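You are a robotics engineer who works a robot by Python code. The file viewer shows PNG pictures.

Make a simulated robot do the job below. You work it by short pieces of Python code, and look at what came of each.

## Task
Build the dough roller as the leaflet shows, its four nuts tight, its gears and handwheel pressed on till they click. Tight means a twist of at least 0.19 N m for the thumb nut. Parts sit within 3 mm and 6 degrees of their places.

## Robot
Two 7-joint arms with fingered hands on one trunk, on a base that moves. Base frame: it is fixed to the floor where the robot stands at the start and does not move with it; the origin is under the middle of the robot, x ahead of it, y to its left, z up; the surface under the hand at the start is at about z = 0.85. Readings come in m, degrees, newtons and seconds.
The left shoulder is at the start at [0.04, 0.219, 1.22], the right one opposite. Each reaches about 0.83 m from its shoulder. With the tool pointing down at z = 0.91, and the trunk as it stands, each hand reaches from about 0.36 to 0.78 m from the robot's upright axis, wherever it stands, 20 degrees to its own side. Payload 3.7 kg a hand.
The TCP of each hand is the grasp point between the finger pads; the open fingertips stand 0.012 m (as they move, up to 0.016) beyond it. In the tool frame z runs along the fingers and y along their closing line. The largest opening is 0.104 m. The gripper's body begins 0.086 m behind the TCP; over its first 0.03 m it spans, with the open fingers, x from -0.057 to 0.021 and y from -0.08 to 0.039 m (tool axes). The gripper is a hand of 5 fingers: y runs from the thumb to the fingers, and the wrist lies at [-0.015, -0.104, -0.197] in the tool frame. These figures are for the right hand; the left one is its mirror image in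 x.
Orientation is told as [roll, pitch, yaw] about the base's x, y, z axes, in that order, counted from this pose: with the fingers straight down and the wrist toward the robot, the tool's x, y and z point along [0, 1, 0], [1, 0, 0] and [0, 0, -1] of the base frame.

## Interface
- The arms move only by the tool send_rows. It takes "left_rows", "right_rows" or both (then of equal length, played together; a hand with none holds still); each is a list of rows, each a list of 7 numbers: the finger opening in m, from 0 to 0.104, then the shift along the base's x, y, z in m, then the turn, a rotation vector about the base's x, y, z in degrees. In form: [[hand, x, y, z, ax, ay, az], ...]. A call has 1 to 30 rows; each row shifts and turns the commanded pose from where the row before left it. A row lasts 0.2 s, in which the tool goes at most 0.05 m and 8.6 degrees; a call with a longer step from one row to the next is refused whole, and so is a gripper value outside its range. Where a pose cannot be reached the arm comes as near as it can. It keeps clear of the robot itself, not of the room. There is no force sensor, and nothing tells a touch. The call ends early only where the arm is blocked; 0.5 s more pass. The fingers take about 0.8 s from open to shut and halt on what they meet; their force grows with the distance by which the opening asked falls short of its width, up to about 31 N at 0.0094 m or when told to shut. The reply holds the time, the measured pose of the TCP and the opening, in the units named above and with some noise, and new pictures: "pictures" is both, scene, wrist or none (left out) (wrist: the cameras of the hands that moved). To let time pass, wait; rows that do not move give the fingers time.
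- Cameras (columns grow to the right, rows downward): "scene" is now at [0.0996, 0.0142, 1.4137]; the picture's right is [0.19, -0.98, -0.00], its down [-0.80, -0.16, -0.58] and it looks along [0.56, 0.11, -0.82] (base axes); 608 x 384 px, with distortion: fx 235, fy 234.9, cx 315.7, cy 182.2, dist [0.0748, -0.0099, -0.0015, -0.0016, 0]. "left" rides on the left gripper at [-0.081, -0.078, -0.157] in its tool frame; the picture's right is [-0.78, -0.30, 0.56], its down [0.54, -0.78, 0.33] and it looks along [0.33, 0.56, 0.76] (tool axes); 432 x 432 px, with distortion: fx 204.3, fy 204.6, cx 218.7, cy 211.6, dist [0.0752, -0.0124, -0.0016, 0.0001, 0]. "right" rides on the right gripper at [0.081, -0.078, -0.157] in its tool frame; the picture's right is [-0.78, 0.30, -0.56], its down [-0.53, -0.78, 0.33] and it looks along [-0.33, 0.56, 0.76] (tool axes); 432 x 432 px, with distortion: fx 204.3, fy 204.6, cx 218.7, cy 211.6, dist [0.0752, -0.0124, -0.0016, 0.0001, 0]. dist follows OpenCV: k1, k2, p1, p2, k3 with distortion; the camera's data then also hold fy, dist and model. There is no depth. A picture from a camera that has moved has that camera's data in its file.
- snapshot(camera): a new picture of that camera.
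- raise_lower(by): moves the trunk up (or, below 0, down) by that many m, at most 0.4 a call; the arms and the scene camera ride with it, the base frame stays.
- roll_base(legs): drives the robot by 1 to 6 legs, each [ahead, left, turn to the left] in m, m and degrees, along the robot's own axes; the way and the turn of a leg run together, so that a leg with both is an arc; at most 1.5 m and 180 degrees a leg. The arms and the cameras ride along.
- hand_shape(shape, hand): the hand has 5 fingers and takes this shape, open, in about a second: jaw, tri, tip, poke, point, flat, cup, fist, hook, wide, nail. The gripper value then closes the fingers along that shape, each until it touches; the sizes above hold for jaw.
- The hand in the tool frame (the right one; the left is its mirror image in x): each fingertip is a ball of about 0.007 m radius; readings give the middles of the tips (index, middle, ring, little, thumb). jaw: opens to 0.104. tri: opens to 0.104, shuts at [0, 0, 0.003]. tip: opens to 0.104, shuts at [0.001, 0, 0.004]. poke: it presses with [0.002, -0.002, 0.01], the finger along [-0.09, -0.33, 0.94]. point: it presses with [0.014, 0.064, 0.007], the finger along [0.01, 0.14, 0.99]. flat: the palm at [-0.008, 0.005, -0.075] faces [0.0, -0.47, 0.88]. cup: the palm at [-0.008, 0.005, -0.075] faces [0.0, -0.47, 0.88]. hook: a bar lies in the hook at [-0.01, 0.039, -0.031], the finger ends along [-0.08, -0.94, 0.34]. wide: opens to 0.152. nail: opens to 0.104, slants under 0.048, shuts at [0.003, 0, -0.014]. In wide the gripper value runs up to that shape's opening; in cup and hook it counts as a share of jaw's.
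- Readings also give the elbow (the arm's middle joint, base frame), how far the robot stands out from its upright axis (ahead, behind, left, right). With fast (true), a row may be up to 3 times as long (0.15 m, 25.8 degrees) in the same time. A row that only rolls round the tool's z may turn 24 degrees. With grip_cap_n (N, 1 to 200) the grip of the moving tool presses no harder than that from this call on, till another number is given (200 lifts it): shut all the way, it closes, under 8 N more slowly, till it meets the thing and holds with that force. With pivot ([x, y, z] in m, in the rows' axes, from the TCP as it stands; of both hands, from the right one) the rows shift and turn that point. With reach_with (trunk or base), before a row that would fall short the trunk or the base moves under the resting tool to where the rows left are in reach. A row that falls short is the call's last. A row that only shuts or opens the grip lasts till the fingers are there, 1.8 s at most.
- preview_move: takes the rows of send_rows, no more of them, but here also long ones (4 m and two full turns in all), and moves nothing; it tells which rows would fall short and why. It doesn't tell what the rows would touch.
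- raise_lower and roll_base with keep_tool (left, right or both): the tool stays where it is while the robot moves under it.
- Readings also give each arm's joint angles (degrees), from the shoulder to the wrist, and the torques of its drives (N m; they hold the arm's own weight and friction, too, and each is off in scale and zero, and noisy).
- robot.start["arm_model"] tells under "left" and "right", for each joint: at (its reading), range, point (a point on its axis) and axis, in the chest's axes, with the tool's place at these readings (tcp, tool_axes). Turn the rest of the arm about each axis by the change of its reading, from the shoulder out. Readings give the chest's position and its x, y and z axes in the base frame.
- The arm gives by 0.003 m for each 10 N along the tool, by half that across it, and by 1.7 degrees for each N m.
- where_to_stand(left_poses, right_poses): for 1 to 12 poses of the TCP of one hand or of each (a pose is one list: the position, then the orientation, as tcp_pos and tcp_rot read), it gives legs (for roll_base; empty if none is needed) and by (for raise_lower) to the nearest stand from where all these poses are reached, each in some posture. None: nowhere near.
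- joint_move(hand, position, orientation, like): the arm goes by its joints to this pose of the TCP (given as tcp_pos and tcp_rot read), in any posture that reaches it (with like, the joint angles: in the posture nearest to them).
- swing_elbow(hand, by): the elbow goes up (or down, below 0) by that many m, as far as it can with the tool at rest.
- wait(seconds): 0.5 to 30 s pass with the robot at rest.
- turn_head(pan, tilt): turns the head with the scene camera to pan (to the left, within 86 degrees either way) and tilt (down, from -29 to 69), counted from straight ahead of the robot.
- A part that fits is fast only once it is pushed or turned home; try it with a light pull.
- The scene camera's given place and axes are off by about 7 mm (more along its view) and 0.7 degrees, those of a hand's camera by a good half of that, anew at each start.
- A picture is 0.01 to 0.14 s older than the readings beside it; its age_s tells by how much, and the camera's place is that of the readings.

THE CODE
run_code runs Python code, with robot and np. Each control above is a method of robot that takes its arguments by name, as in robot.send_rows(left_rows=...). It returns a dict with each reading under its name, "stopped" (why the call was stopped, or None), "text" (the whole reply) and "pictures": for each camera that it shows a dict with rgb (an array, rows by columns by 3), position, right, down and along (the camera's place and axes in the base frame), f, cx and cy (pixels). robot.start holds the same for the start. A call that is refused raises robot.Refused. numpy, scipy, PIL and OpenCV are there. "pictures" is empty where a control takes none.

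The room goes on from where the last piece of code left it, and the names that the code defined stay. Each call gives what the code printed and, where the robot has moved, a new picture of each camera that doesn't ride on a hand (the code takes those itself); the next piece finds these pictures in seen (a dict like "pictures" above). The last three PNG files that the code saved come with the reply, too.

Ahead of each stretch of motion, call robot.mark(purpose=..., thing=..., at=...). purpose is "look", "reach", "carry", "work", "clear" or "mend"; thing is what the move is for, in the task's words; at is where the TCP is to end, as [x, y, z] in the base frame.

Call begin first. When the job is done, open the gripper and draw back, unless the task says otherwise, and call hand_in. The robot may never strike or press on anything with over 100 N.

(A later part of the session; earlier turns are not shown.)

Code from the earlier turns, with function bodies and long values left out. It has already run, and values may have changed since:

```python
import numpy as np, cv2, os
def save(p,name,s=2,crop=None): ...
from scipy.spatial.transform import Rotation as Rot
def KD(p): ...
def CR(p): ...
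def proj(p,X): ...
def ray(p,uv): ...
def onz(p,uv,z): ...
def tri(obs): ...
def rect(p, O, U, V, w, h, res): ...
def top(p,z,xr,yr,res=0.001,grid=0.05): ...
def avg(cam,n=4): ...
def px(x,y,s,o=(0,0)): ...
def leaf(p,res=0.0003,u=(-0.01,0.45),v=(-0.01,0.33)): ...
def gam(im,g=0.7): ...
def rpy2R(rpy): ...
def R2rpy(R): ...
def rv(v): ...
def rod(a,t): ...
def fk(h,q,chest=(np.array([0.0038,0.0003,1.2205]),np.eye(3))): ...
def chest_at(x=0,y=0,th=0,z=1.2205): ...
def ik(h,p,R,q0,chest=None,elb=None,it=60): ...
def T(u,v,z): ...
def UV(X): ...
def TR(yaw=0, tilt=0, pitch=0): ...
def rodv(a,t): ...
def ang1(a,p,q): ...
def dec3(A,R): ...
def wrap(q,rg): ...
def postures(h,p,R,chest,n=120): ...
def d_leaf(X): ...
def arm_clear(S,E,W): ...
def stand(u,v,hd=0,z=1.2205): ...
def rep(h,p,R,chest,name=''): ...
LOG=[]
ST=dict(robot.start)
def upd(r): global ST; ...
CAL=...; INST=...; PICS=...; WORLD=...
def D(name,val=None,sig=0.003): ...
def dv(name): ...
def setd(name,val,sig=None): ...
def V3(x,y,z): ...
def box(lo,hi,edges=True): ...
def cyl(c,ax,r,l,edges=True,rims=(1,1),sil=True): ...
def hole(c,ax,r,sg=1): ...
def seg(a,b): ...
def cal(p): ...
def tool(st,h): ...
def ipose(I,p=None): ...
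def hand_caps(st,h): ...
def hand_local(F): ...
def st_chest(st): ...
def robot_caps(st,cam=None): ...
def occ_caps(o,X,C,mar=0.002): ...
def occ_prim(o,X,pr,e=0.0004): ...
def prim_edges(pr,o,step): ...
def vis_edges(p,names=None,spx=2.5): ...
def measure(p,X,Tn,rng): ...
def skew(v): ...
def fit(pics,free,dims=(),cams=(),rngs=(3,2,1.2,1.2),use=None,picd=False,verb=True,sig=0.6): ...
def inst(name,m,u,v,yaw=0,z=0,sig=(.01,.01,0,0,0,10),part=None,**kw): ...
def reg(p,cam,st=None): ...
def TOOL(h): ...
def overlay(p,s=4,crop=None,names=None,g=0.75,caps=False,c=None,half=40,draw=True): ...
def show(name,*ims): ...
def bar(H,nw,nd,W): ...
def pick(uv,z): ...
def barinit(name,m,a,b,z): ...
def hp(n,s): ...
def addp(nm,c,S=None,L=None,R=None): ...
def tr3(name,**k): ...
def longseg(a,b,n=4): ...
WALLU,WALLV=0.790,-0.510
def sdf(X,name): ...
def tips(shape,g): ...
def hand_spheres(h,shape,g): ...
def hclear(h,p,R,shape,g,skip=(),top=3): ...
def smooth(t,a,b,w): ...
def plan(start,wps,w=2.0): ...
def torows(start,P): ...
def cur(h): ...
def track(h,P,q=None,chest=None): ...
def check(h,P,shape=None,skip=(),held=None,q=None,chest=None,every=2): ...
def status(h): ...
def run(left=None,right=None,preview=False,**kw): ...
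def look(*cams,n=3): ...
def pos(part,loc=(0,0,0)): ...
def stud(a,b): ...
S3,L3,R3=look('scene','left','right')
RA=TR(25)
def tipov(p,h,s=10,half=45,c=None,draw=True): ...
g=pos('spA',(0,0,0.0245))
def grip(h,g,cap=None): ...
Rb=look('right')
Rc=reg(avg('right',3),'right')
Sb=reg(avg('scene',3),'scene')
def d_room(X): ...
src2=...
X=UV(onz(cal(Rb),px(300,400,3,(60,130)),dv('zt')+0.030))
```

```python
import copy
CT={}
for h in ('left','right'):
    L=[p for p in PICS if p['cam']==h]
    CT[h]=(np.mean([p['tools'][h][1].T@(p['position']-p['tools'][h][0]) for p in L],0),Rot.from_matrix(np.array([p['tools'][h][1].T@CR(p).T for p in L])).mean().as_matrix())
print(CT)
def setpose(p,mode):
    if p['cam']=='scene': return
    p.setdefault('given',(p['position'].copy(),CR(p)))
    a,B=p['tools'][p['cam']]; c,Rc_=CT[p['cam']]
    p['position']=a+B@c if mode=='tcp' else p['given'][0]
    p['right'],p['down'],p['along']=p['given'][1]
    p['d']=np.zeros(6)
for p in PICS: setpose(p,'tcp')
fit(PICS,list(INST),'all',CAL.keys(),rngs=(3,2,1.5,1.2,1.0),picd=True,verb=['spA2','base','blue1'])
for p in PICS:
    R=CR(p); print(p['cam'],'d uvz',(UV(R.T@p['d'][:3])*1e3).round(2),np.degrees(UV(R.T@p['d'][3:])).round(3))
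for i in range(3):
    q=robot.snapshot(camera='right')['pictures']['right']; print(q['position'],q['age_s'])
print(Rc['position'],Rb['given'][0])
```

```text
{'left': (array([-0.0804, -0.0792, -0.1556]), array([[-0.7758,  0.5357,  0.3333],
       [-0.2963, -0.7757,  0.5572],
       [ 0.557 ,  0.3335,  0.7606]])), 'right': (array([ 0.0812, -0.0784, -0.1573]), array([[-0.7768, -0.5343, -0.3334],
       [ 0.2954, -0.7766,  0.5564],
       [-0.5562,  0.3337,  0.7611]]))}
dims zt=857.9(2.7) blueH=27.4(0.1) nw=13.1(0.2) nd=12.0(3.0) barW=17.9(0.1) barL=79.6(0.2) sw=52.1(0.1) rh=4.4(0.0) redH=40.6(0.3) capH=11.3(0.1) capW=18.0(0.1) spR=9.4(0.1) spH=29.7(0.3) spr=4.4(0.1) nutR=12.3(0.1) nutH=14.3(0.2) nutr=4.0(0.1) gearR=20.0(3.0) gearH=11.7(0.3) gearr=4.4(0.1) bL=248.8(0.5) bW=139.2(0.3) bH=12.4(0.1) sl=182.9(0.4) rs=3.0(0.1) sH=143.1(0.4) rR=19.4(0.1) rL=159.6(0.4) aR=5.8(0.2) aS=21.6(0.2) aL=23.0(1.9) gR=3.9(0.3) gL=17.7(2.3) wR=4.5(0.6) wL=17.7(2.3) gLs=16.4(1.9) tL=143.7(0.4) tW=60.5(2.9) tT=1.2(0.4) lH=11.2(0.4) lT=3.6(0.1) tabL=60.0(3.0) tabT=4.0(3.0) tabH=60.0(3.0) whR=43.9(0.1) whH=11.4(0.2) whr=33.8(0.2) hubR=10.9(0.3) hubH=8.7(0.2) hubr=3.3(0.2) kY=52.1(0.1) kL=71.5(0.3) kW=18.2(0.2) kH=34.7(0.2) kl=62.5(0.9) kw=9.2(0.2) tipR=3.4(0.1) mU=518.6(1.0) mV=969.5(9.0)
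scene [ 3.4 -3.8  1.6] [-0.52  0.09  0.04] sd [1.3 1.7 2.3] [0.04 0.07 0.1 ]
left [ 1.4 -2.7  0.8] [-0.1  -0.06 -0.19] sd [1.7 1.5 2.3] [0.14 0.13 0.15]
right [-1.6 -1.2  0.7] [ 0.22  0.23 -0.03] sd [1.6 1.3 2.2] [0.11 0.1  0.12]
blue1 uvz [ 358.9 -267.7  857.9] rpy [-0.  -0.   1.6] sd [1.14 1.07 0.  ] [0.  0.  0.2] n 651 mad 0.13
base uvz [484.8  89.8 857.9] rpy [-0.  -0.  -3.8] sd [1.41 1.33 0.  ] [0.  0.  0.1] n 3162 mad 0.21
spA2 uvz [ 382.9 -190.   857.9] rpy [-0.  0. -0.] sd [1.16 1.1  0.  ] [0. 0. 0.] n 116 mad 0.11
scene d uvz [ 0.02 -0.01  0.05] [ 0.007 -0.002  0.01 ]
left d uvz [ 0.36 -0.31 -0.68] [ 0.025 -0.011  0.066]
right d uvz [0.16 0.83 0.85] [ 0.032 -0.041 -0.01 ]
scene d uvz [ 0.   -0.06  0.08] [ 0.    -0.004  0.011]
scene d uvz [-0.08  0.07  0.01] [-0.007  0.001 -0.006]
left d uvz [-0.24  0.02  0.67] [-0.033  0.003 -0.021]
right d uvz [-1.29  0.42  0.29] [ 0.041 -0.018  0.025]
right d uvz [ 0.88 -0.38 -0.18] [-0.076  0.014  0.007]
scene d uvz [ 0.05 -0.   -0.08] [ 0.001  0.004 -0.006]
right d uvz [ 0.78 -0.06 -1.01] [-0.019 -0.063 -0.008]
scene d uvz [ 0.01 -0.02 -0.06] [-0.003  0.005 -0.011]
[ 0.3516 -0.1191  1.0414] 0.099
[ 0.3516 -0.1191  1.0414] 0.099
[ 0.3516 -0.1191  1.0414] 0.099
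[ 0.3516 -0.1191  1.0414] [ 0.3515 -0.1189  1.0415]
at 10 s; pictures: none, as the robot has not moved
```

```python
src=open('fitlib.py').read()
src=src.replace("a,B=(p['tools'][I['hand']] if p is not None else TOOL(I['hand'])); return a+B@t,B@R","a,B=(ptool(p,I['hand']) if p is not None else TOOL(I['hand'])); return a+B@t,B@R")
src=src.replace("""                for key in ('c'+p['cam'],p['id']):
""","""                for key in ('c'+p['cam'],p['id'] if I.get('hand')!=p['cam'] else None):
""")
src=src[:src.index("def reg(p,cam")]+'''def tie(p):
    """hand pictures: one tool pose from both readings, the camera fixed to it"""
    h=p['cam']; p['d']=np.zeros(6); p['loose']=2
    if h=='scene': return
    p.setdefault('given',(p['position'].copy(),CR(p))); c,Rc_=CT[h]; a,B0=tool(p['st'],h); B=p['given'][1].T@Rc_.T
    a=0.5*(a+p['given'][0]-B@c); p['tools'][h]=(a,B); p['position']=a+B@c; p['right'],p['down'],p['along']=p['given'][1]; p['loose']=np.r_[4,4,4,2,2,2]
def ptool(p,h):
    q=next((x for x in PICS[::-1] if x['cam']==h and x['st']['t']==p['st']['t']),None) if p['cam']!=h else p
    if q is None: return p['tools'][h]
    a,B=q['tools'][h]; R=CR(q); Rd=R.T@Rot.from_rotvec(q['d'][3:]).as_matrix()@R
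    return q['position']+R.T@q['d'][:3]+Rd@(a-q['position']),Rd@B
def reg(p,cam,st=None):
    st=st or ST; p['cam']=cam; p['st']={k:v for k,v in st.items() if k not in('pictures','text')}; p['inst']=list(WORLD.values()); p['id']='p%d'%len(PICS)
    p['tools']={h:tool(st,h) for h in ('left','right')}; tie(p); PICS.append(p); return p
def TOOL(h):
    q=next((x for x in PICS[:-8:-1] if x['cam']==h and x['st']['t']==ST['t']),None)
    return tool(ST,h) if q is None else ptool(q,h)
'''+src[src.index("def overlay("):]
open('fitlib.py','w').write(src); exec(src)
for p in PICS: tie(p)
fit(PICS,list(INST),'all',CAL.keys(),rngs=(3,2,1.5,1.2,1.0),picd=True,verb=['spA2','base'])
print([ (UV(CR(p).T@p['d'][:3])*1e3).round(1).tolist() for p in PICS if p['cam']!='scene'])
g=pos('spA',(0,0,0.0235)); c0=cur('right')
P=plan(c0,[dict(p=c0[0]+[0,0,0.03],g=0.044,v=0.02),dict(p=g+[0,0,0.033],v=0.025),dict(p=g+[0,0,0.026],n=1)])
print([r[0] for r in torows(c0,P)]); check('right',P,every=1)
robot.mark(purpose='mend',thing='spacer',at=list(g))
r=run(right=P); print(r['right_fingertips'])
Rd=look('right'); fit([Rd],[],use=list(INST),picd=True,rngs=(3,2,1.2),verb=False); print(UV(TOOL('right')[0]),UV(g))
show('r.png',tipov(Rd,'right',10,45))
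```

```text
dims zt=858.3(2.6) blueH=27.4(0.1) nw=13.1(0.2) nd=12.0(3.0) barW=17.8(0.1) barL=79.6(0.2) sw=52.0(0.1) rh=4.4(0.0) redH=40.6(0.3) capH=11.3(0.1) capW=18.0(0.1) spR=9.4(0.1) spH=29.6(0.3) spr=4.4(0.1) nutR=12.3(0.1) nutH=14.3(0.2) nutr=4.0(0.1) gearR=20.0(3.0) gearH=11.7(0.3) gearr=4.4(0.1) bL=248.5(0.5) bW=139.1(0.3) bH=12.4(0.1) sl=182.6(0.4) rs=3.0(0.1) sH=143.0(0.3) rR=19.4(0.1) rL=159.4(0.4) aR=5.7(0.2) aS=21.6(0.2) aL=23.0(1.9) gR=3.9(0.3) gL=17.6(2.3) wR=4.6(0.6) wL=17.6(2.3) gLs=16.4(1.9) tL=143.6(0.3) tW=60.5(2.9) tT=1.2(0.4) lH=11.2(0.4) lT=3.6(0.1) tabL=60.0(3.0) tabT=4.0(3.0) tabH=60.0(3.0) whR=43.8(0.1) whH=11.4(0.2) whr=33.8(0.2) hubR=10.9(0.3) hubH=8.6(0.2) hubr=3.3(0.2) kY=52.0(0.1) kL=71.4(0.3) kW=18.2(0.2) kH=34.7(0.2) kl=62.4(0.9) kw=9.2(0.2) tipR=3.4(0.1) mU=518.0(0.9) mV=969.5(9.0)
scene [ 3.5 -4.1  1.7] [-0.53  0.11  0.08] sd [1.1 1.6 2.3] [0.04 0.07 0.09]
left [ 1.7 -2.6  0.7] [-0.06 -0.03 -0.19] sd [1.6 1.3 2.2] [0.08 0.07 0.1 ]
right [-1.5 -1.1  0.4] [ 0.2   0.24 -0.  ] sd [1.5 1.1 2.1] [0.07 0.06 0.09]
base uvz [484.5  89.3 858.3] rpy [-0.  -0.  -3.9] sd [1.2  1.13 0.  ] [0.  0.  0.1] n 3154 mad 0.21
spA2 uvz [ 382.6 -190.2  858.3] rpy [-0.  0.  0.] sd [0.98 0.94 0.  ] [0. 0. 0.] n 116 mad 0.11
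[[0.4, -0.0, -0.7], [0.2, 0.3, 0.7], [-0.3, -0.1, 0.7], [-0.8, 0.3, -0.0], [0.2, -0.6, -0.2], [0.7, 0.4, -0.4]]
[0.0, 0.02581, 0.044, 0.044, 0.044, 0.044, 0.044]
0 [ 432. -216.  890.] g7 E [  63. -335. 1026.] q [ 38.  36. -25.  81.  51. -68. -10.] arm [501. 113. 402. 142.] [(20.4, 'table', 'mid2'), (21.8, 'silver', 'mid2')] 
1 [ 431. -216.  903.] g26 E [  65. -337. 1030.] q [ 39.  36. -25.  83.  51. -70.  -9.] arm [506. 111. 403. 149.] [(23.2, 'silver', 'mid2'), (30.9, 'spA', 'thb2')] 
2 [ 421. -211.  913.] g41 E [  60. -342. 1030.] q [ 38.  37. -25.  87.  51. -72.  -7.] arm [507. 106. 412. 155.] [(27.2, 'spA', 'thb2'), (34.9, 'silver', 'mid2')] 
3 [ 402. -201.  915.] g44 E [  48. -347. 1025.] q [ 35.  39. -24.  93.  50. -73.  -3.] arm [499. 101. 431. 157.] [(21.6, 'spA', 'thb2'), (45.5, 'blue1', 'thb2')] 
4 [ 387. -193.  913.] g44 E [  38. -351. 1021.] q [ 32.  39. -24.  97.  50. -73.  -1.] arm [491.  97. 446. 158.] [(21.5, 'spA', 'thb2'), (43.5, 'table', 'mid2')] 
5 [ 383. -190.  909.] g44 E [  34. -352. 1019.] q [ 31.  40. -24.  98.  49. -73.  -0.] arm [487.  96. 451. 158.] [(20.2, 'spA', 'mid2'), (40.1, 'table', 'mid2')] 
6 [ 383. -190.  908.] g44 E [  34. -351. 1018.] q [ 31.  40. -24.  98.  49. -73.  -0.] arm [486.  97. 451. 157.] [(19.2, 'spA', 'mid2'), (38.5, 'table', 'mid2')] 
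right uvz [ 383.  -191.3  909.2] rpy [ 0.   0.  24.9] gap 0.0425 E [  32. -352. 1016.] q [31.2, 40.0, -23.8, 98.6, 49.2, -73.2, 0.2] t 12.2
   off [ 0.5 -1.1  1.4] [0. 0. 0.]
[[0.0072, 0.0284, 0.0045], [-0.009, 0.0293, 0.0043], [-0.0247, -0.0063, -0.0559], [-0.0368, -0.0075, -0.0609], [0.0002, -0.0301, 0.0038]]
[ 0.3836 -0.1918  0.908 ] [ 0.3826 -0.1902  0.8818]
at 12 s; pictures: scene, r.png
```

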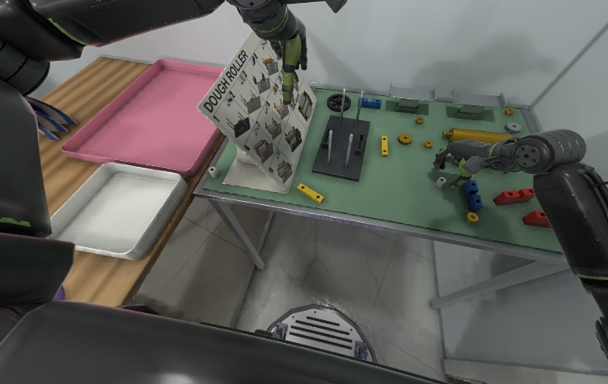

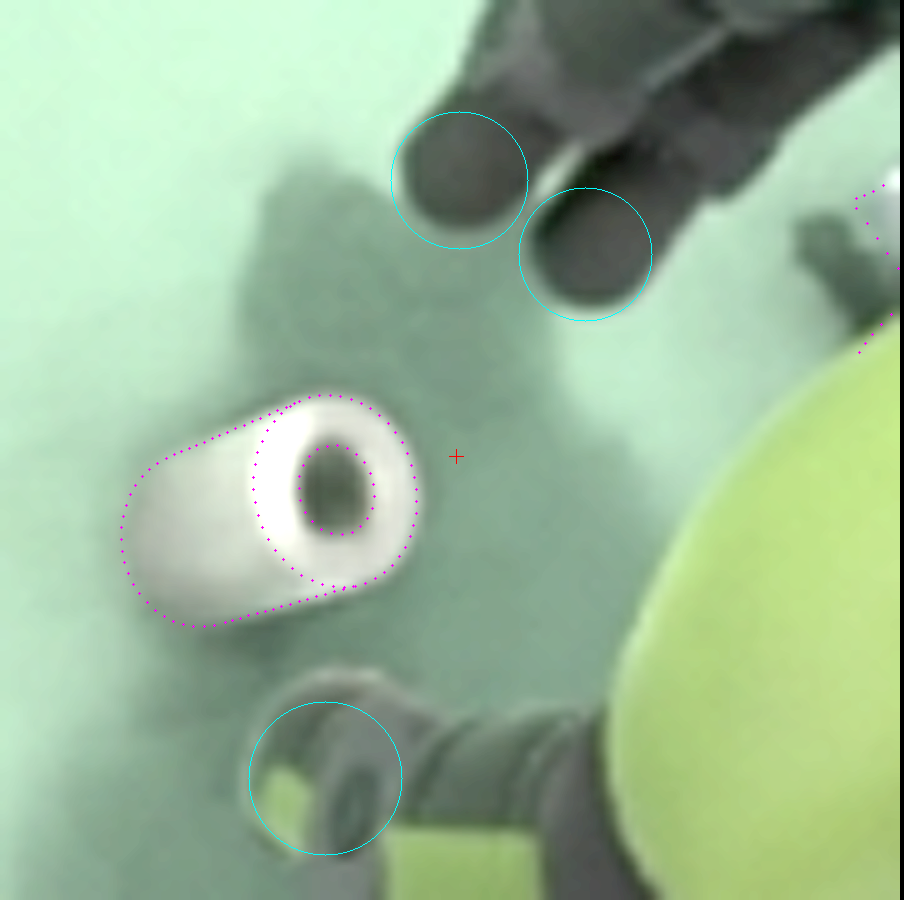

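```python
g=pos('spA',(0,0,0.0235))-0.0015*RA[:,1]
r=run(right=plan(cur('right'),[dict(p=g,R=RA,v=0.014)]))
Re=look('right'); fit([Re],[],use=list(INST),picd=True,rngs=(3,2,1.2),verb=False); print(UV(TOOL('right')[0]),UV(g))
a,B=TOOL('right'); off=B.T@(pos('spA',(0,0,0.0235))-a); print('spacer in tool',off*1e3)
im1=tipov(Re,'right',10,45)
if np.abs(off).max()<0.004:
    r=grip('right',0.0,5)
Rf=avg('right',3)
def attach(part,h,sig=(.002,.002,.001,4,4,4),name=None):
    I=INST[WORLD[part]]; t,R=ipose(I); a,B=TOOL(h); name=name or part+'_h%d'%len(INST)
    t=B.T@(t-a); R=B.T@R; INST[name]=dict(m=I['m'],t=t,R=R,t0=t.copy(),R0=R.copy(),sig=np.r_[sig[:3],np.radians(sig[3:])],hand=h); WORLD[part]=name; return name
def inhand(part):
    I=INST[WORLD[part]]; print(part,'in tool',(I['t']*1e3).round(2),'z axis',I['R'][:,2].round(3),'x axis',I['R'][:,0].round(3))
n=attach('spA','right'); reg(Rf,'right')
show('r.png',im1,tipov(Rf,'right',10,45))
```

```text
right uvz [ 380.8 -189.7  881.6] rpy [ 0.   0.  24.9] gap 0.0425 E [  23. -349. 1011.] q [28.4, 39.4, -24.4, 97.5, 47.7, -69.7, -0.5] t 13.3
   off [-0.4  1.2 -0.2] [-0.  -0.  -0.1]
[ 0.3798 -0.1895  0.8818] [ 0.3812 -0.1908  0.8818]
spacer in tool [-1.8383  2.2584 -0.0068]
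right uvz [ 380.1 -189.7  882.9] rpy [-0.1  0.  24.9] gap 0.008 E [  21. -351. 1008.] q [28.5, 39.5, -24.4, 97.6, 47.7, -69.8, -0.5] t 15.0
   tips [[0.009, 0.0074, 0.0045], [-0.0076, 0.0122, 0.004], [-0.0258, -0.0071, -0.0568], [-0.0366, -0.0083, -0.0629], [-0.0005, -0.0137, 0.0025]]
at 15 s; pictures: scene, r.png
```

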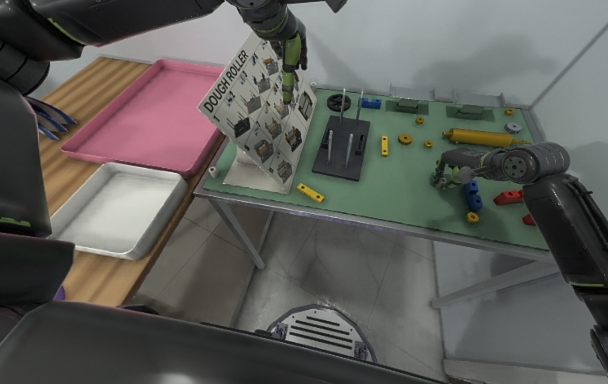

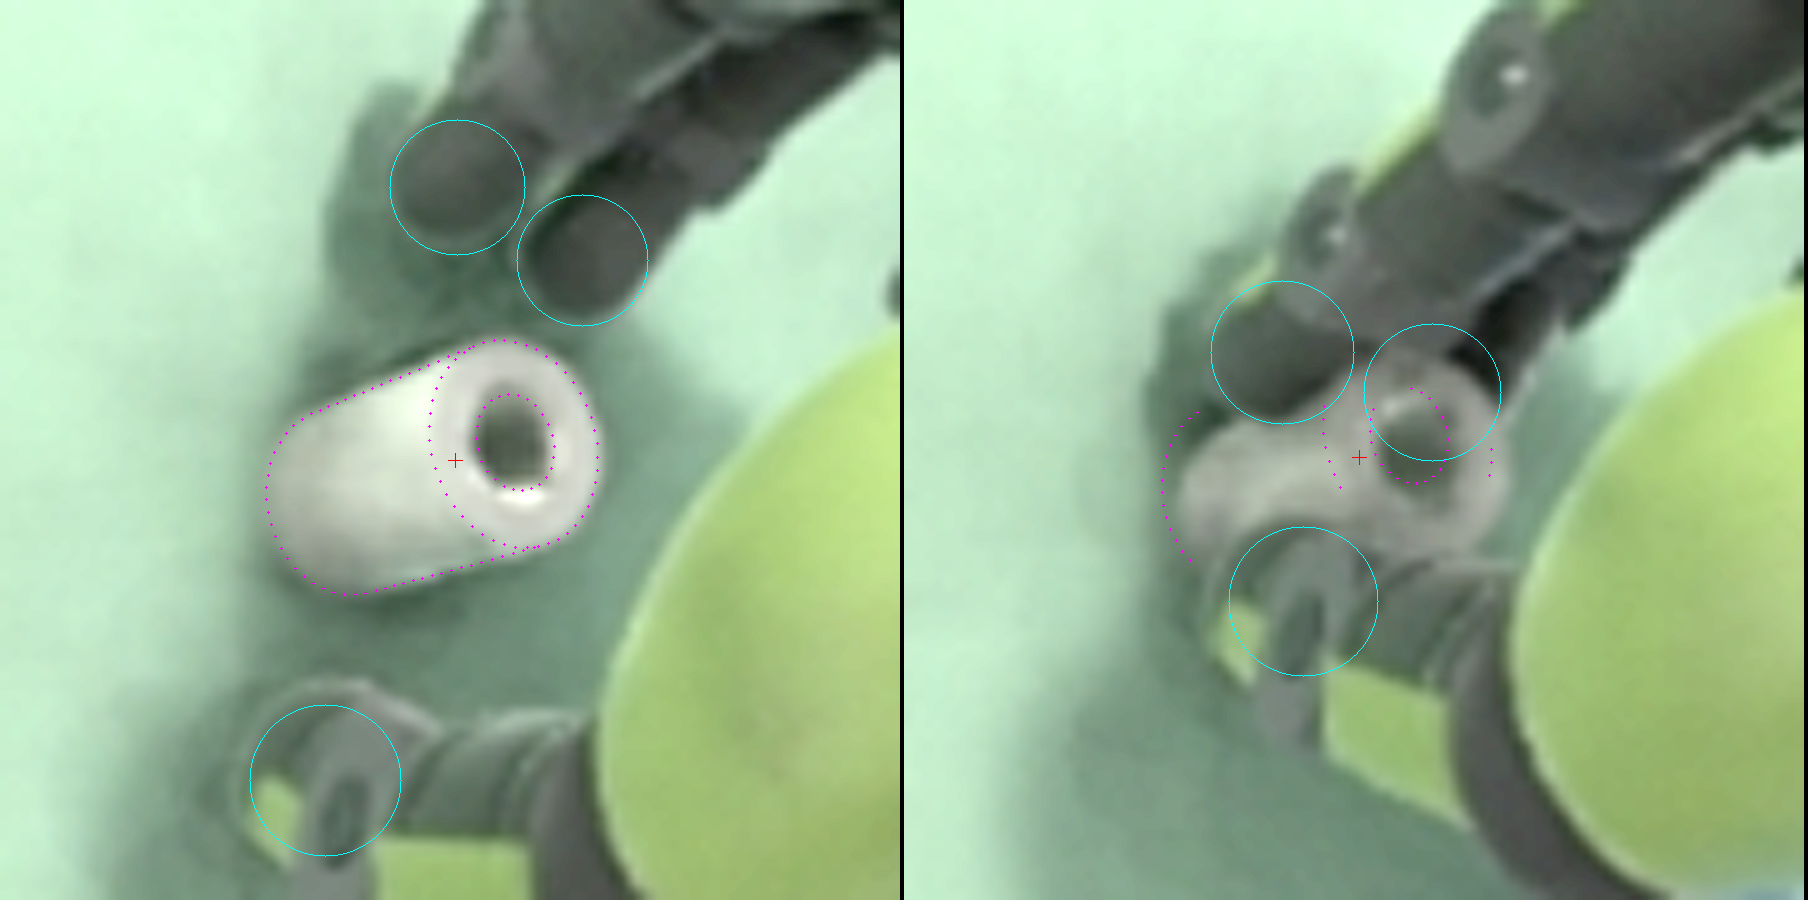

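```python
gD=pos('spD',(0,0,0.0235)); RD=TR(-25); print(UV(gD)); print(hclear('left',gD,RD,'tri',0.044,skip=('spD',)))
PL=plan(cur('left'),[dict(p=T(0.30,0.30,1.175),R=TR(-10),g=0.044),dict(p=T(0.275,0.435,1.175),R=TR(-20)),dict(p=T(0.285,0.443,1.03),R=RD),dict(p=gD+[0,0,0.045])])
check('left',PL,'tri'); run(left=PL,preview=True)
Sx=avg('scene',2); save(gam(Sx['rgb']),'s.png',6,(0,180,200,384))
```

```text
[0.301  0.4364 0.8818]
[(12.5, 'table', 'mid2'), (78.3, 'leaflet', 'cam'), (214.5, 'cap2', 'ix1')]
0 [ 371.  208. 1140.] g99 E [ 134.  479. 1279.] q [103.  42. -85. 106.  70. -84.  64.] arm [153. 689. 478. 299.] [(136.8, 'leaflet', 'lit1'), (150.1, 'base', 'ix2')] 
2 [ 330.  261. 1160.] g68 E [  84.  529. 1276.] q [105.  55. -81. 115.  76. -84.  55.] arm [185. 731. 517. 291.] [(107.1, 'leaflet', 'mid2'), (192.7, 'base', 'ix2')] 
4 [ 295.  328. 1175.] g44 E [  19.  571. 1263.] q [106.  69. -78. 118.  85. -82.  39.] arm [216. 731. 549. 280.] [(62.3, 'leaflet', 'mid2'), (292.8, 'spD', 'mid2')] 
6 [ 281.  406. 1174.] g44 E [ -39.  592. 1245.] q [105.  80. -76. 113.  93. -79.  17.] arm [237. 731. 559. 269.] [(47.2, 'leaflet', 'ix2'), (269.4, 'table', 'thb2')] 
8 [ 278.  438. 1125.] g44 E [ -70.  599. 1231.] q [ 99.  87. -80. 112.  95. -71.   5.] arm [208. 731. 558. 261.] [(36.4, 'leaflet', 'ix2'), (213.4, 'table', 'thb2')] 
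10 [ 284.  442. 1045.] g44 E [ -80.  600. 1223.] q [ 91.  88. -87. 112.  92. -57.  -0.] arm [151. 731. 550. 256.] [(39.1, 'leaflet', 'ix1'), (134.4, 'table', 'thb2')] 
12 [295. 439. 966.] g44 E [ -64.  598. 1215.] q [ 84.  86. -94. 109.  86. -43.  -1.] arm [106. 731. 538. 213.] [(61.5, 'table', 'thb2'), (62.5, 'leaflet', 'palm1')] 
14 [301. 436. 927.] g44 E [ -50.  595. 1209.] q [ 80.  83. -97. 107.  83. -37.   0.] arm [ 94. 731. 532. 174.] [(33.6, 'spD', 'mid2'), (35.5, 'table', 'thb2')] 
15 rows: every row is in reach
at 15 s; pictures: scene, s.png
```

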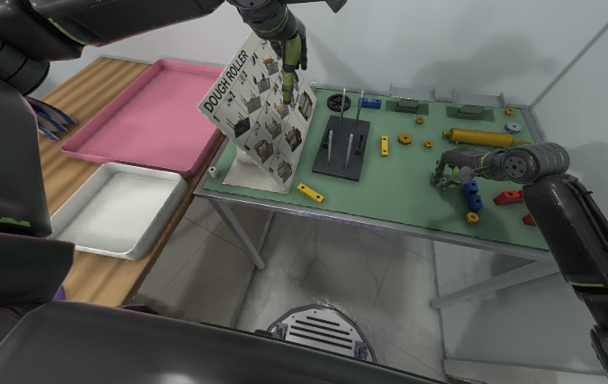

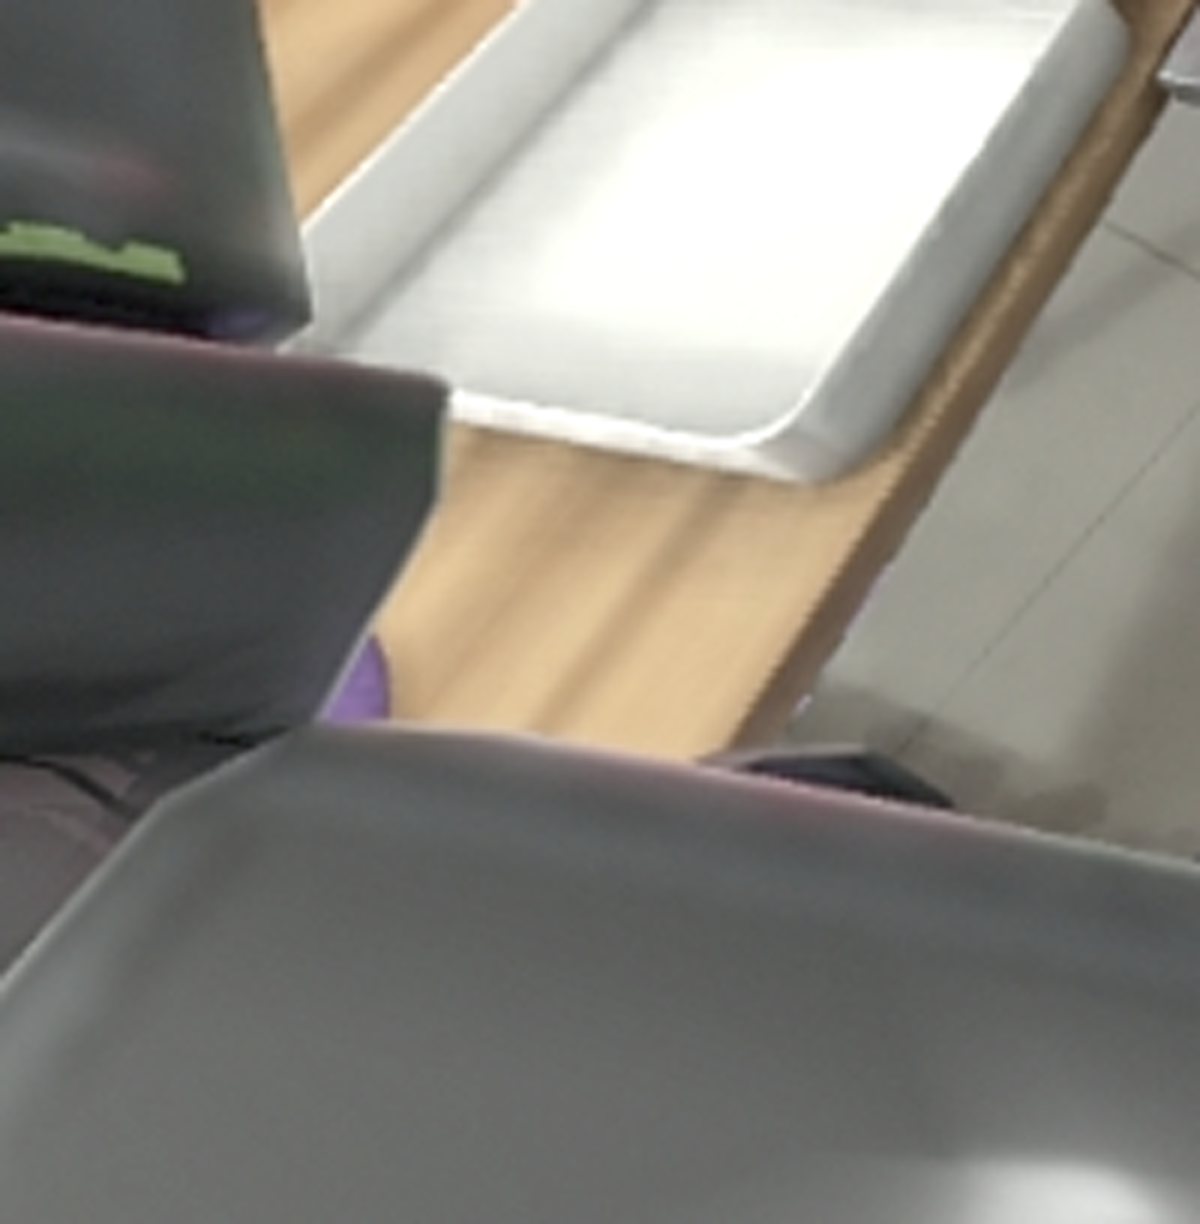

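```python
for y in (-50,-25,0,15):
    PL=plan(cur('left'),[dict(p=T(0.30,0.30,1.175),R=TR(y*0.4),g=0.044),dict(p=T(0.275,0.435,1.175),R=TR(y*0.8)),dict(p=T(0.285,0.443,1.03),R=TR(y)),dict(p=gD)])
    tr=track('left',PL); print(y,[(UV(t[3][3])*1e3).round(0).tolist() for t in tr[4::4]],tr[-1][0].round(0),min(hclear('left',p,R,'tri',0.044,skip=('spD','table'))[0] for p,R,g in PL),hclear('left',gD,TR(y),'tri',0.044,skip=('spD',)))
print(UV(onz(cal(S3),(65,296),0.85)),UV(onz(cal(S3),(61,286),0.85)))
```

```text
-50 [[22.0, 570.0, 1260.0], [-53.0, 596.0, 1234.0], [-52.0, 596.0, 1215.0], [-19.0, 587.0, 1191.0]] [ 71.  76. -94.  92. 115. -40. -52.] (23.1, 'leaflet', 'ix1') [(12.5, 'table', 'mid2'), (101.3, 'leaflet', 'palm1'), (202.1, 'cap2', 'ix1')]
-25 [[28.0, 567.0, 1265.0], [-66.0, 598.0, 1234.0], [-74.0, 599.0, 1219.0], [-37.0, 592.0, 1199.0]] [  75.   80. -101.  103.   80.  -29.    1.] (33.4, 'leaflet', 'ix1') [(12.5, 'table', 'mid2'), (78.3, 'leaflet', 'cam'), (214.5, 'cap2', 'ix1')]
0 [[37.0, 561.0, 1272.0], [-60.0, 597.0, 1237.0], [-70.0, 599.0, 1219.0], [-32.0, 591.0, 1199.0]] [  76.   79. -103.  112.   44.  -40.   56.] (38.7, 'leaflet', 'cam') [(12.5, 'table', 'mid2'), (38.7, 'leaflet', 'cam'), (222.0, 'cap2', 'cam')]
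15 [[45.0, 556.0, 1276.0], [-48.0, 595.0, 1241.0], [-55.0, 597.0, 1219.0], [-18.0, 587.0, 1196.0]] [  77.   76. -104.  114.   36.  -52.   77.] (12.4, 'leaflet', 'cam') [(12.4, 'leaflet', 'cam'), (12.5, 'table', 'mid2'), (203.5, 'cap2', 'cam')]
[-0.0422  0.603   0.85  ] [-0.0265  0.6257  0.85  ]
at 15 s; pictures: none, as the robot has not moved
```

```python
robot.mark(purpose='reach',thing='spacer',at=list(gD))
upd(robot.swing_elbow(hand='left',by=0.06)); upd(robot.hand_shape(shape='tri',hand='left')); status('left')
PL=plan(cur('left'),[dict(p=T(0.30,0.30,1.175),R=TR(-10),g=0.044),dict(p=T(0.275,0.435,1.175),R=TR(-20)),dict(p=T(0.285,0.443,1.03),R=RD),dict(p=gD+[0,0,0.035])])
check('left',PL,'tri',every=3)
r=run(left=PL)
La,Sc=look('left','scene')
fit([La],['spD'],use=list(INST),picd=True,rngs=(4,3,2,1.2))
show('l.png',overlay(La,3))
```

```text
left uvz [ 376.8  200.1 1137.4] rpy [ 0.1  0.1 -0.1] gap 0.1021 E [ 120.  470. 1339.] q [118.8, 39.3, -105.1, 105.5, 77.9, -72.3, 68.9] t 17.0
0 [ 372.  207. 1140.] g100 E [ 116.  474. 1338.] q [ 119.   41. -105.  106.   78.  -72.   68.] arm [187. 688. 477. 313.] [(137.3, 'leaflet', 'lit1'), (149.8, 'base', 'ix2')] 
3 [ 312.  286. 1169.] g54 E [  38.  548. 1317.] q [ 125.   60. -103.  117.   86.  -73.   50.] arm [214. 731. 534. 304.] [(90.5, 'leaflet', 'mid2'), (219.1, 'base', 'ix2')] 
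6 [ 283.  393. 1175.] g44 E [ -41.  590. 1266.] q [ 128.   79. -102.  114.   95.  -75.   20.] arm [234. 731. 558. 280.] [(46.4, 'leaflet', 'ix2'), (273.7, 'table', 'thb2')] 
9 [ 280.  439. 1104.] g44 E [ -76.  599. 1233.] q [ 121.   87. -107.  112.   95.  -66.    4.] arm [192. 731. 556. 261.] [(34.7, 'leaflet', 'ix2'), (192.4, 'table', 'thb2')] 
12 [291. 441. 990.] g44 E [ -71.  599. 1223.] q [ 110.   87. -117.  111.   89.  -46.   -1.] arm [118. 731. 543. 237.] [(51.8, 'leaflet', 'palm1'), (82.2, 'table', 'thb2')] 
15 [301. 436. 917.] g44 E [ -41.  594. 1222.] q [ 102.   81. -123.  106.   85.  -32.    1.] arm [ 94. 731. 532. 164.] [(25.4, 'spD', 'mid2'), (32.0, 'table', 'thb2')] 
left uvz [301.3 436.3 916.4] rpy [ -0.1   0.1 -25.1] gap 0.0436 E [ -42.  595. 1224.] q [101.7, 81.5, -122.8, 106.5, 84.9, -32.1, 0.9] t 20.7
   off [ 0.3 -0.1 -0.4] [-0.1  0.1 -0.1]
spD uvz [301.2 436.4 858.3] rpy [-0. -0. -0.] sd [0.24 0.44 0.  ] [0. 0. 0.] n 75 mad 0.16
at 21 s; pictures: scene, l.png
```

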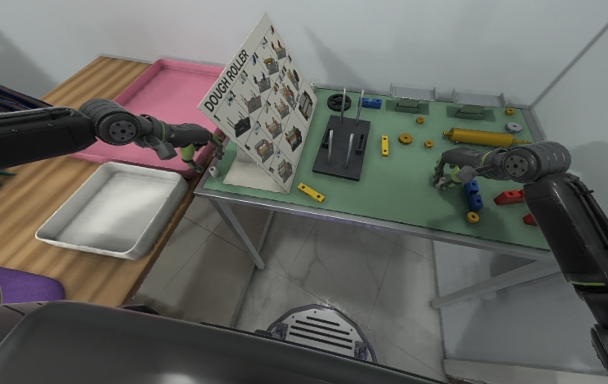

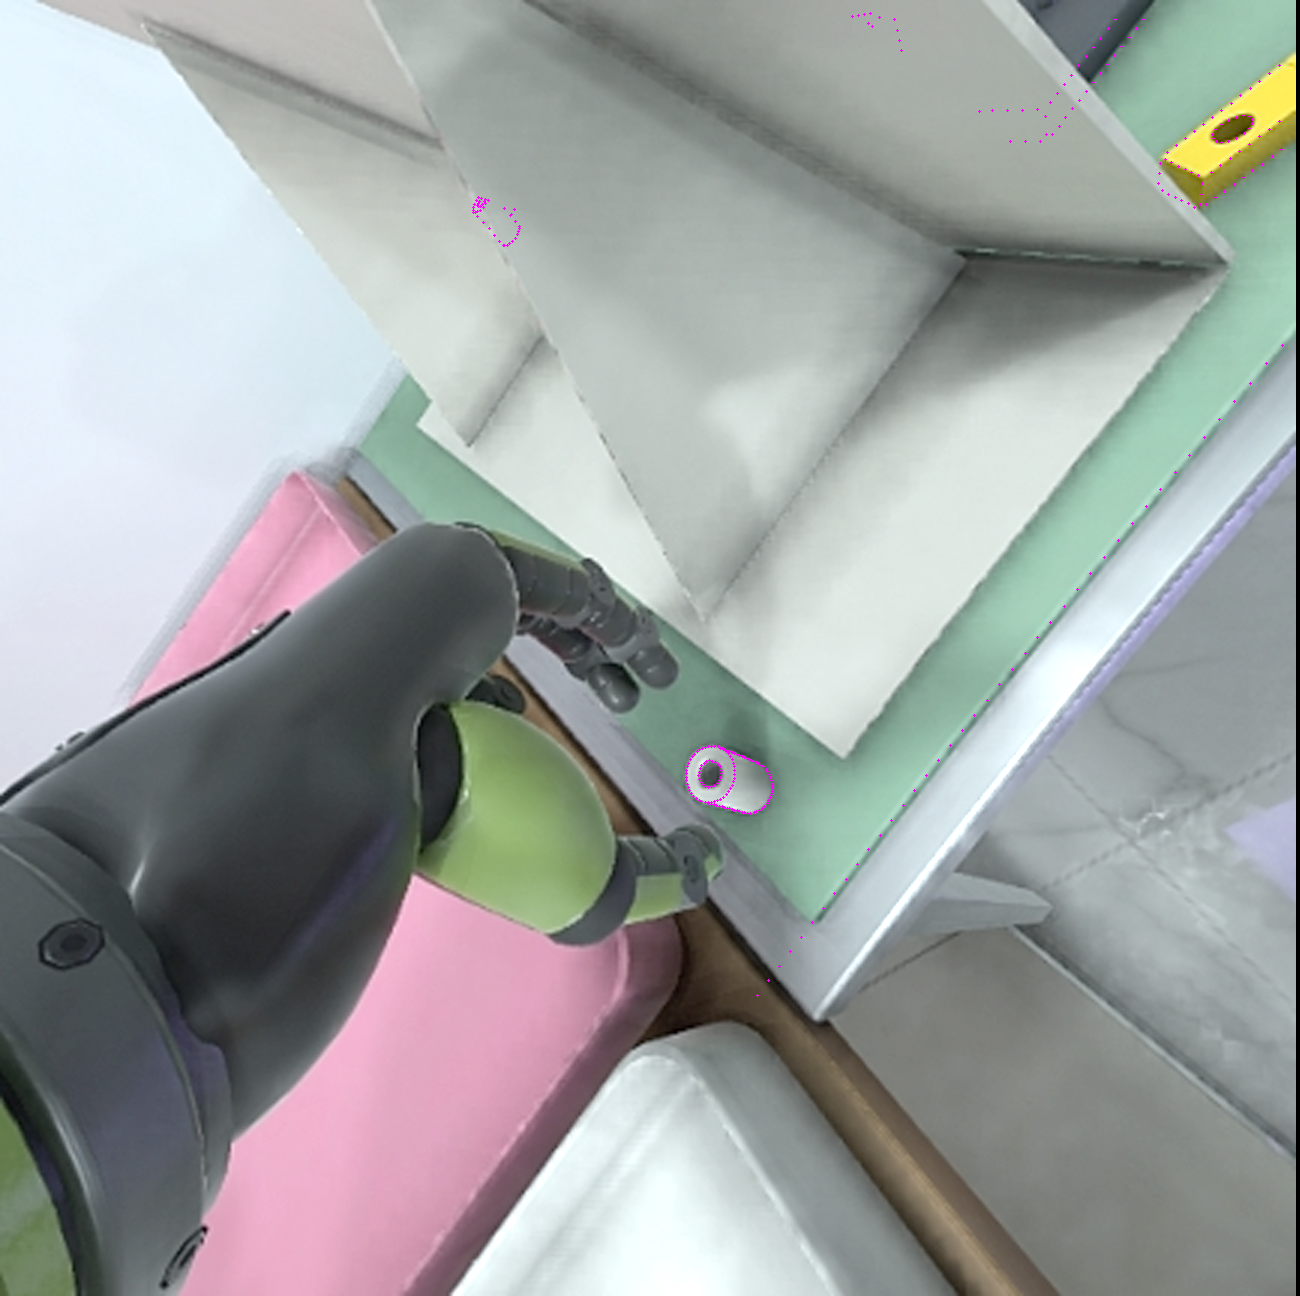

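```python
def relook(h,free=(),rngs=(3,2,1.2),verb=False,others=(),n=3):
    p=look(h,n=n); ps=[p]+[look(c,n=n) for c in others]
    fit(ps,[WORLD[f] for f in free],use=[x for x in WORLD.values() if not INST[x].get('hand')],picd=True,rngs=rngs,verb=verb); return p if not others else ps
def descend_grip(h,part,g,R,cap=5,v=0.016,loc=(0,0,0.0235),tol=0.004,sig=(.002,.002,.001,4,4,4),s=10,half=45):
    run(**{h:plan(cur(h),[dict(p=g,R=R,v=v)])})
    p=relook(h); a,B=TOOL(h); off=B.T@(g-a); print('goal in tool',(off*1e3).round(1)); im1=tipov(p,h,s,half)
    if np.abs(off).max()>tol: show('r.png',im1); print('NOT CLOSED'); return
    grip(h,0.0,cap); q=avg(h,3); old=WORLD.pop(part); reg(q,h); fit([q],[],use=[x for x in WORLD.values() if not INST[x].get('hand')],picd=True,rngs=(3,2,1.2),verb=False)
    WORLD[part]=old; n=attach(part,h,sig); q['inst'].append(n); inhand(part); show('r.png',im1,tipov(q,h,s,half)); return q
gD=pos('spD',(0,0,0.0235))-0.001*RD[:,1]
Lb=descend_grip('left','spD',gD,RD)
def place_tool(part,h,X,R,loc=(0,0,0)):
    """TCP place that puts the held part's local point at X, with the tool turned as R"""
    I=INST[WORLD[part]]; return X-R@(I['t']+I['R']@np.array(loc,float))
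s=stud(-1,-1); print(UV(s))
c0=cur('right'); tp=place_tool('spA','right',s+[0,0,0.012],RA)
P=plan(c0,[dict(p=c0[0]+[0,0,0.05],v=0.03),dict(p=T(0.385,-0.04,tp[2]+0.008)),dict(p=tp,R=RA,v=0.035)])
check('right',P,held=0.019,every=3)
robot.mark(purpose='carry',thing='spacer',at=list(tp-[0,0,0.095]))
r=run(right=P); print(r['right_fingertips'])
Rg=relook('right'); Rg['mar']=-0.002
show('a.png',overlay(Rg,3)); show('b.png',tipov(Rg,'right',14,35,c=s+[0,0,0.02]),tipov(Rg,'right',14,35,c=s+[0,0,0.02],draw=False))
```

```text
left uvz [295.9 438.5 884.1] rpy [  0.    0.  -25.1] gap 0.0436 E [ -37.  593. 1218.] q [96.7, 80.1, -124.2, 105.1, 81.7, -26.1, 2.6] t 22.7
   off [-4.3  1.7  2.3] [-0.   0.  -0.1]
goal in tool [0.9 2.7 2.9]
left uvz [295.9 438.4 884.1] rpy [ -0.1   0.1 -25.1] gap 0.0066 E [ -37.  593. 1218.] q [96.7, 80.1, -124.2, 105.1, 81.8, -26.2, 2.6] t 24.4
   tips [[-0.0088, 0.0078, 0.0058], [0.0085, 0.0112, 0.0059], [0.0251, -0.007, -0.0559], [0.0365, -0.0079, -0.0634], [-0.0008, -0.0165, 0.0027]]
spD in tool [ 0.05  4.82 26.53] z axis [-0.001 -0.002 -1.   ] x axis [ 0.423  0.906 -0.002]
[0.3917 0.0695 1.0013]
0 [ 380. -188.  890.] g0 E [  28. -349. 1012.] q [ 30.  39. -25.  97.  49. -71.  -1.] arm [477.  99. 452. 147.] [(20.3, 'table', 'mid2'), (55.3, 'blue1', 'thb2')] 
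3 [ 381. -151.  961.] g0 E [  63. -337. 1029.] q [ 39.  37. -26. 102.  48. -82.   7.] arm [480. 111. 451. 167.] [(91.6, 'table', 'mid2'), (116.7, 'blue1', 'thb2')] 
6 [ 384.  -60. 1030.] g0 E [ 126. -280. 1052.] q [ 51.  25. -33. 103.  43. -94.  17.] arm [436. 168. 448. 154.] [(106.9, 'base', 'ix2'), (160.3, 'table', 'mid2')] 
9 [ 388.   38. 1040.] g0 E [ 159. -210. 1064.] q [ 57.  12. -41.  97.  36. -96.  25.] arm [356. 238. 445. 153.] [(31.4, 'base', 'ix2'), (170.9, 'table', 'mid2')] 
11 [ 389.   70. 1038.] g0 E [ 165. -186. 1067.] q [ 58.   8. -43.  94.  33. -95.  27.] arm [327. 262. 444. 155.] [(28.0, 'base', 'mid2'), (168.6, 'table', 'mid2')] 
right uvz [ 388.7   64.8 1033.6] rpy [-0.  -0.2 25.1] gap 0.0044 E [ 167. -207. 1074.] q [59.9, 11.8, -46.8, 96.2, 36.8, -93.1, 29.9] t 28.0
   off [-0.5 -5.2 -4.3] [ 0.1 -0.2  0.1]
[[0.0093, 0.0054, 0.005], [-0.0088, 0.0122, 0.0043], [-0.025, -0.0056, -0.0643], [-0.0354, -0.0074, -0.068], [0.0007, -0.0139, 0.0051]]
at 28 s; pictures: scene, r.png, a.png, b.png
```

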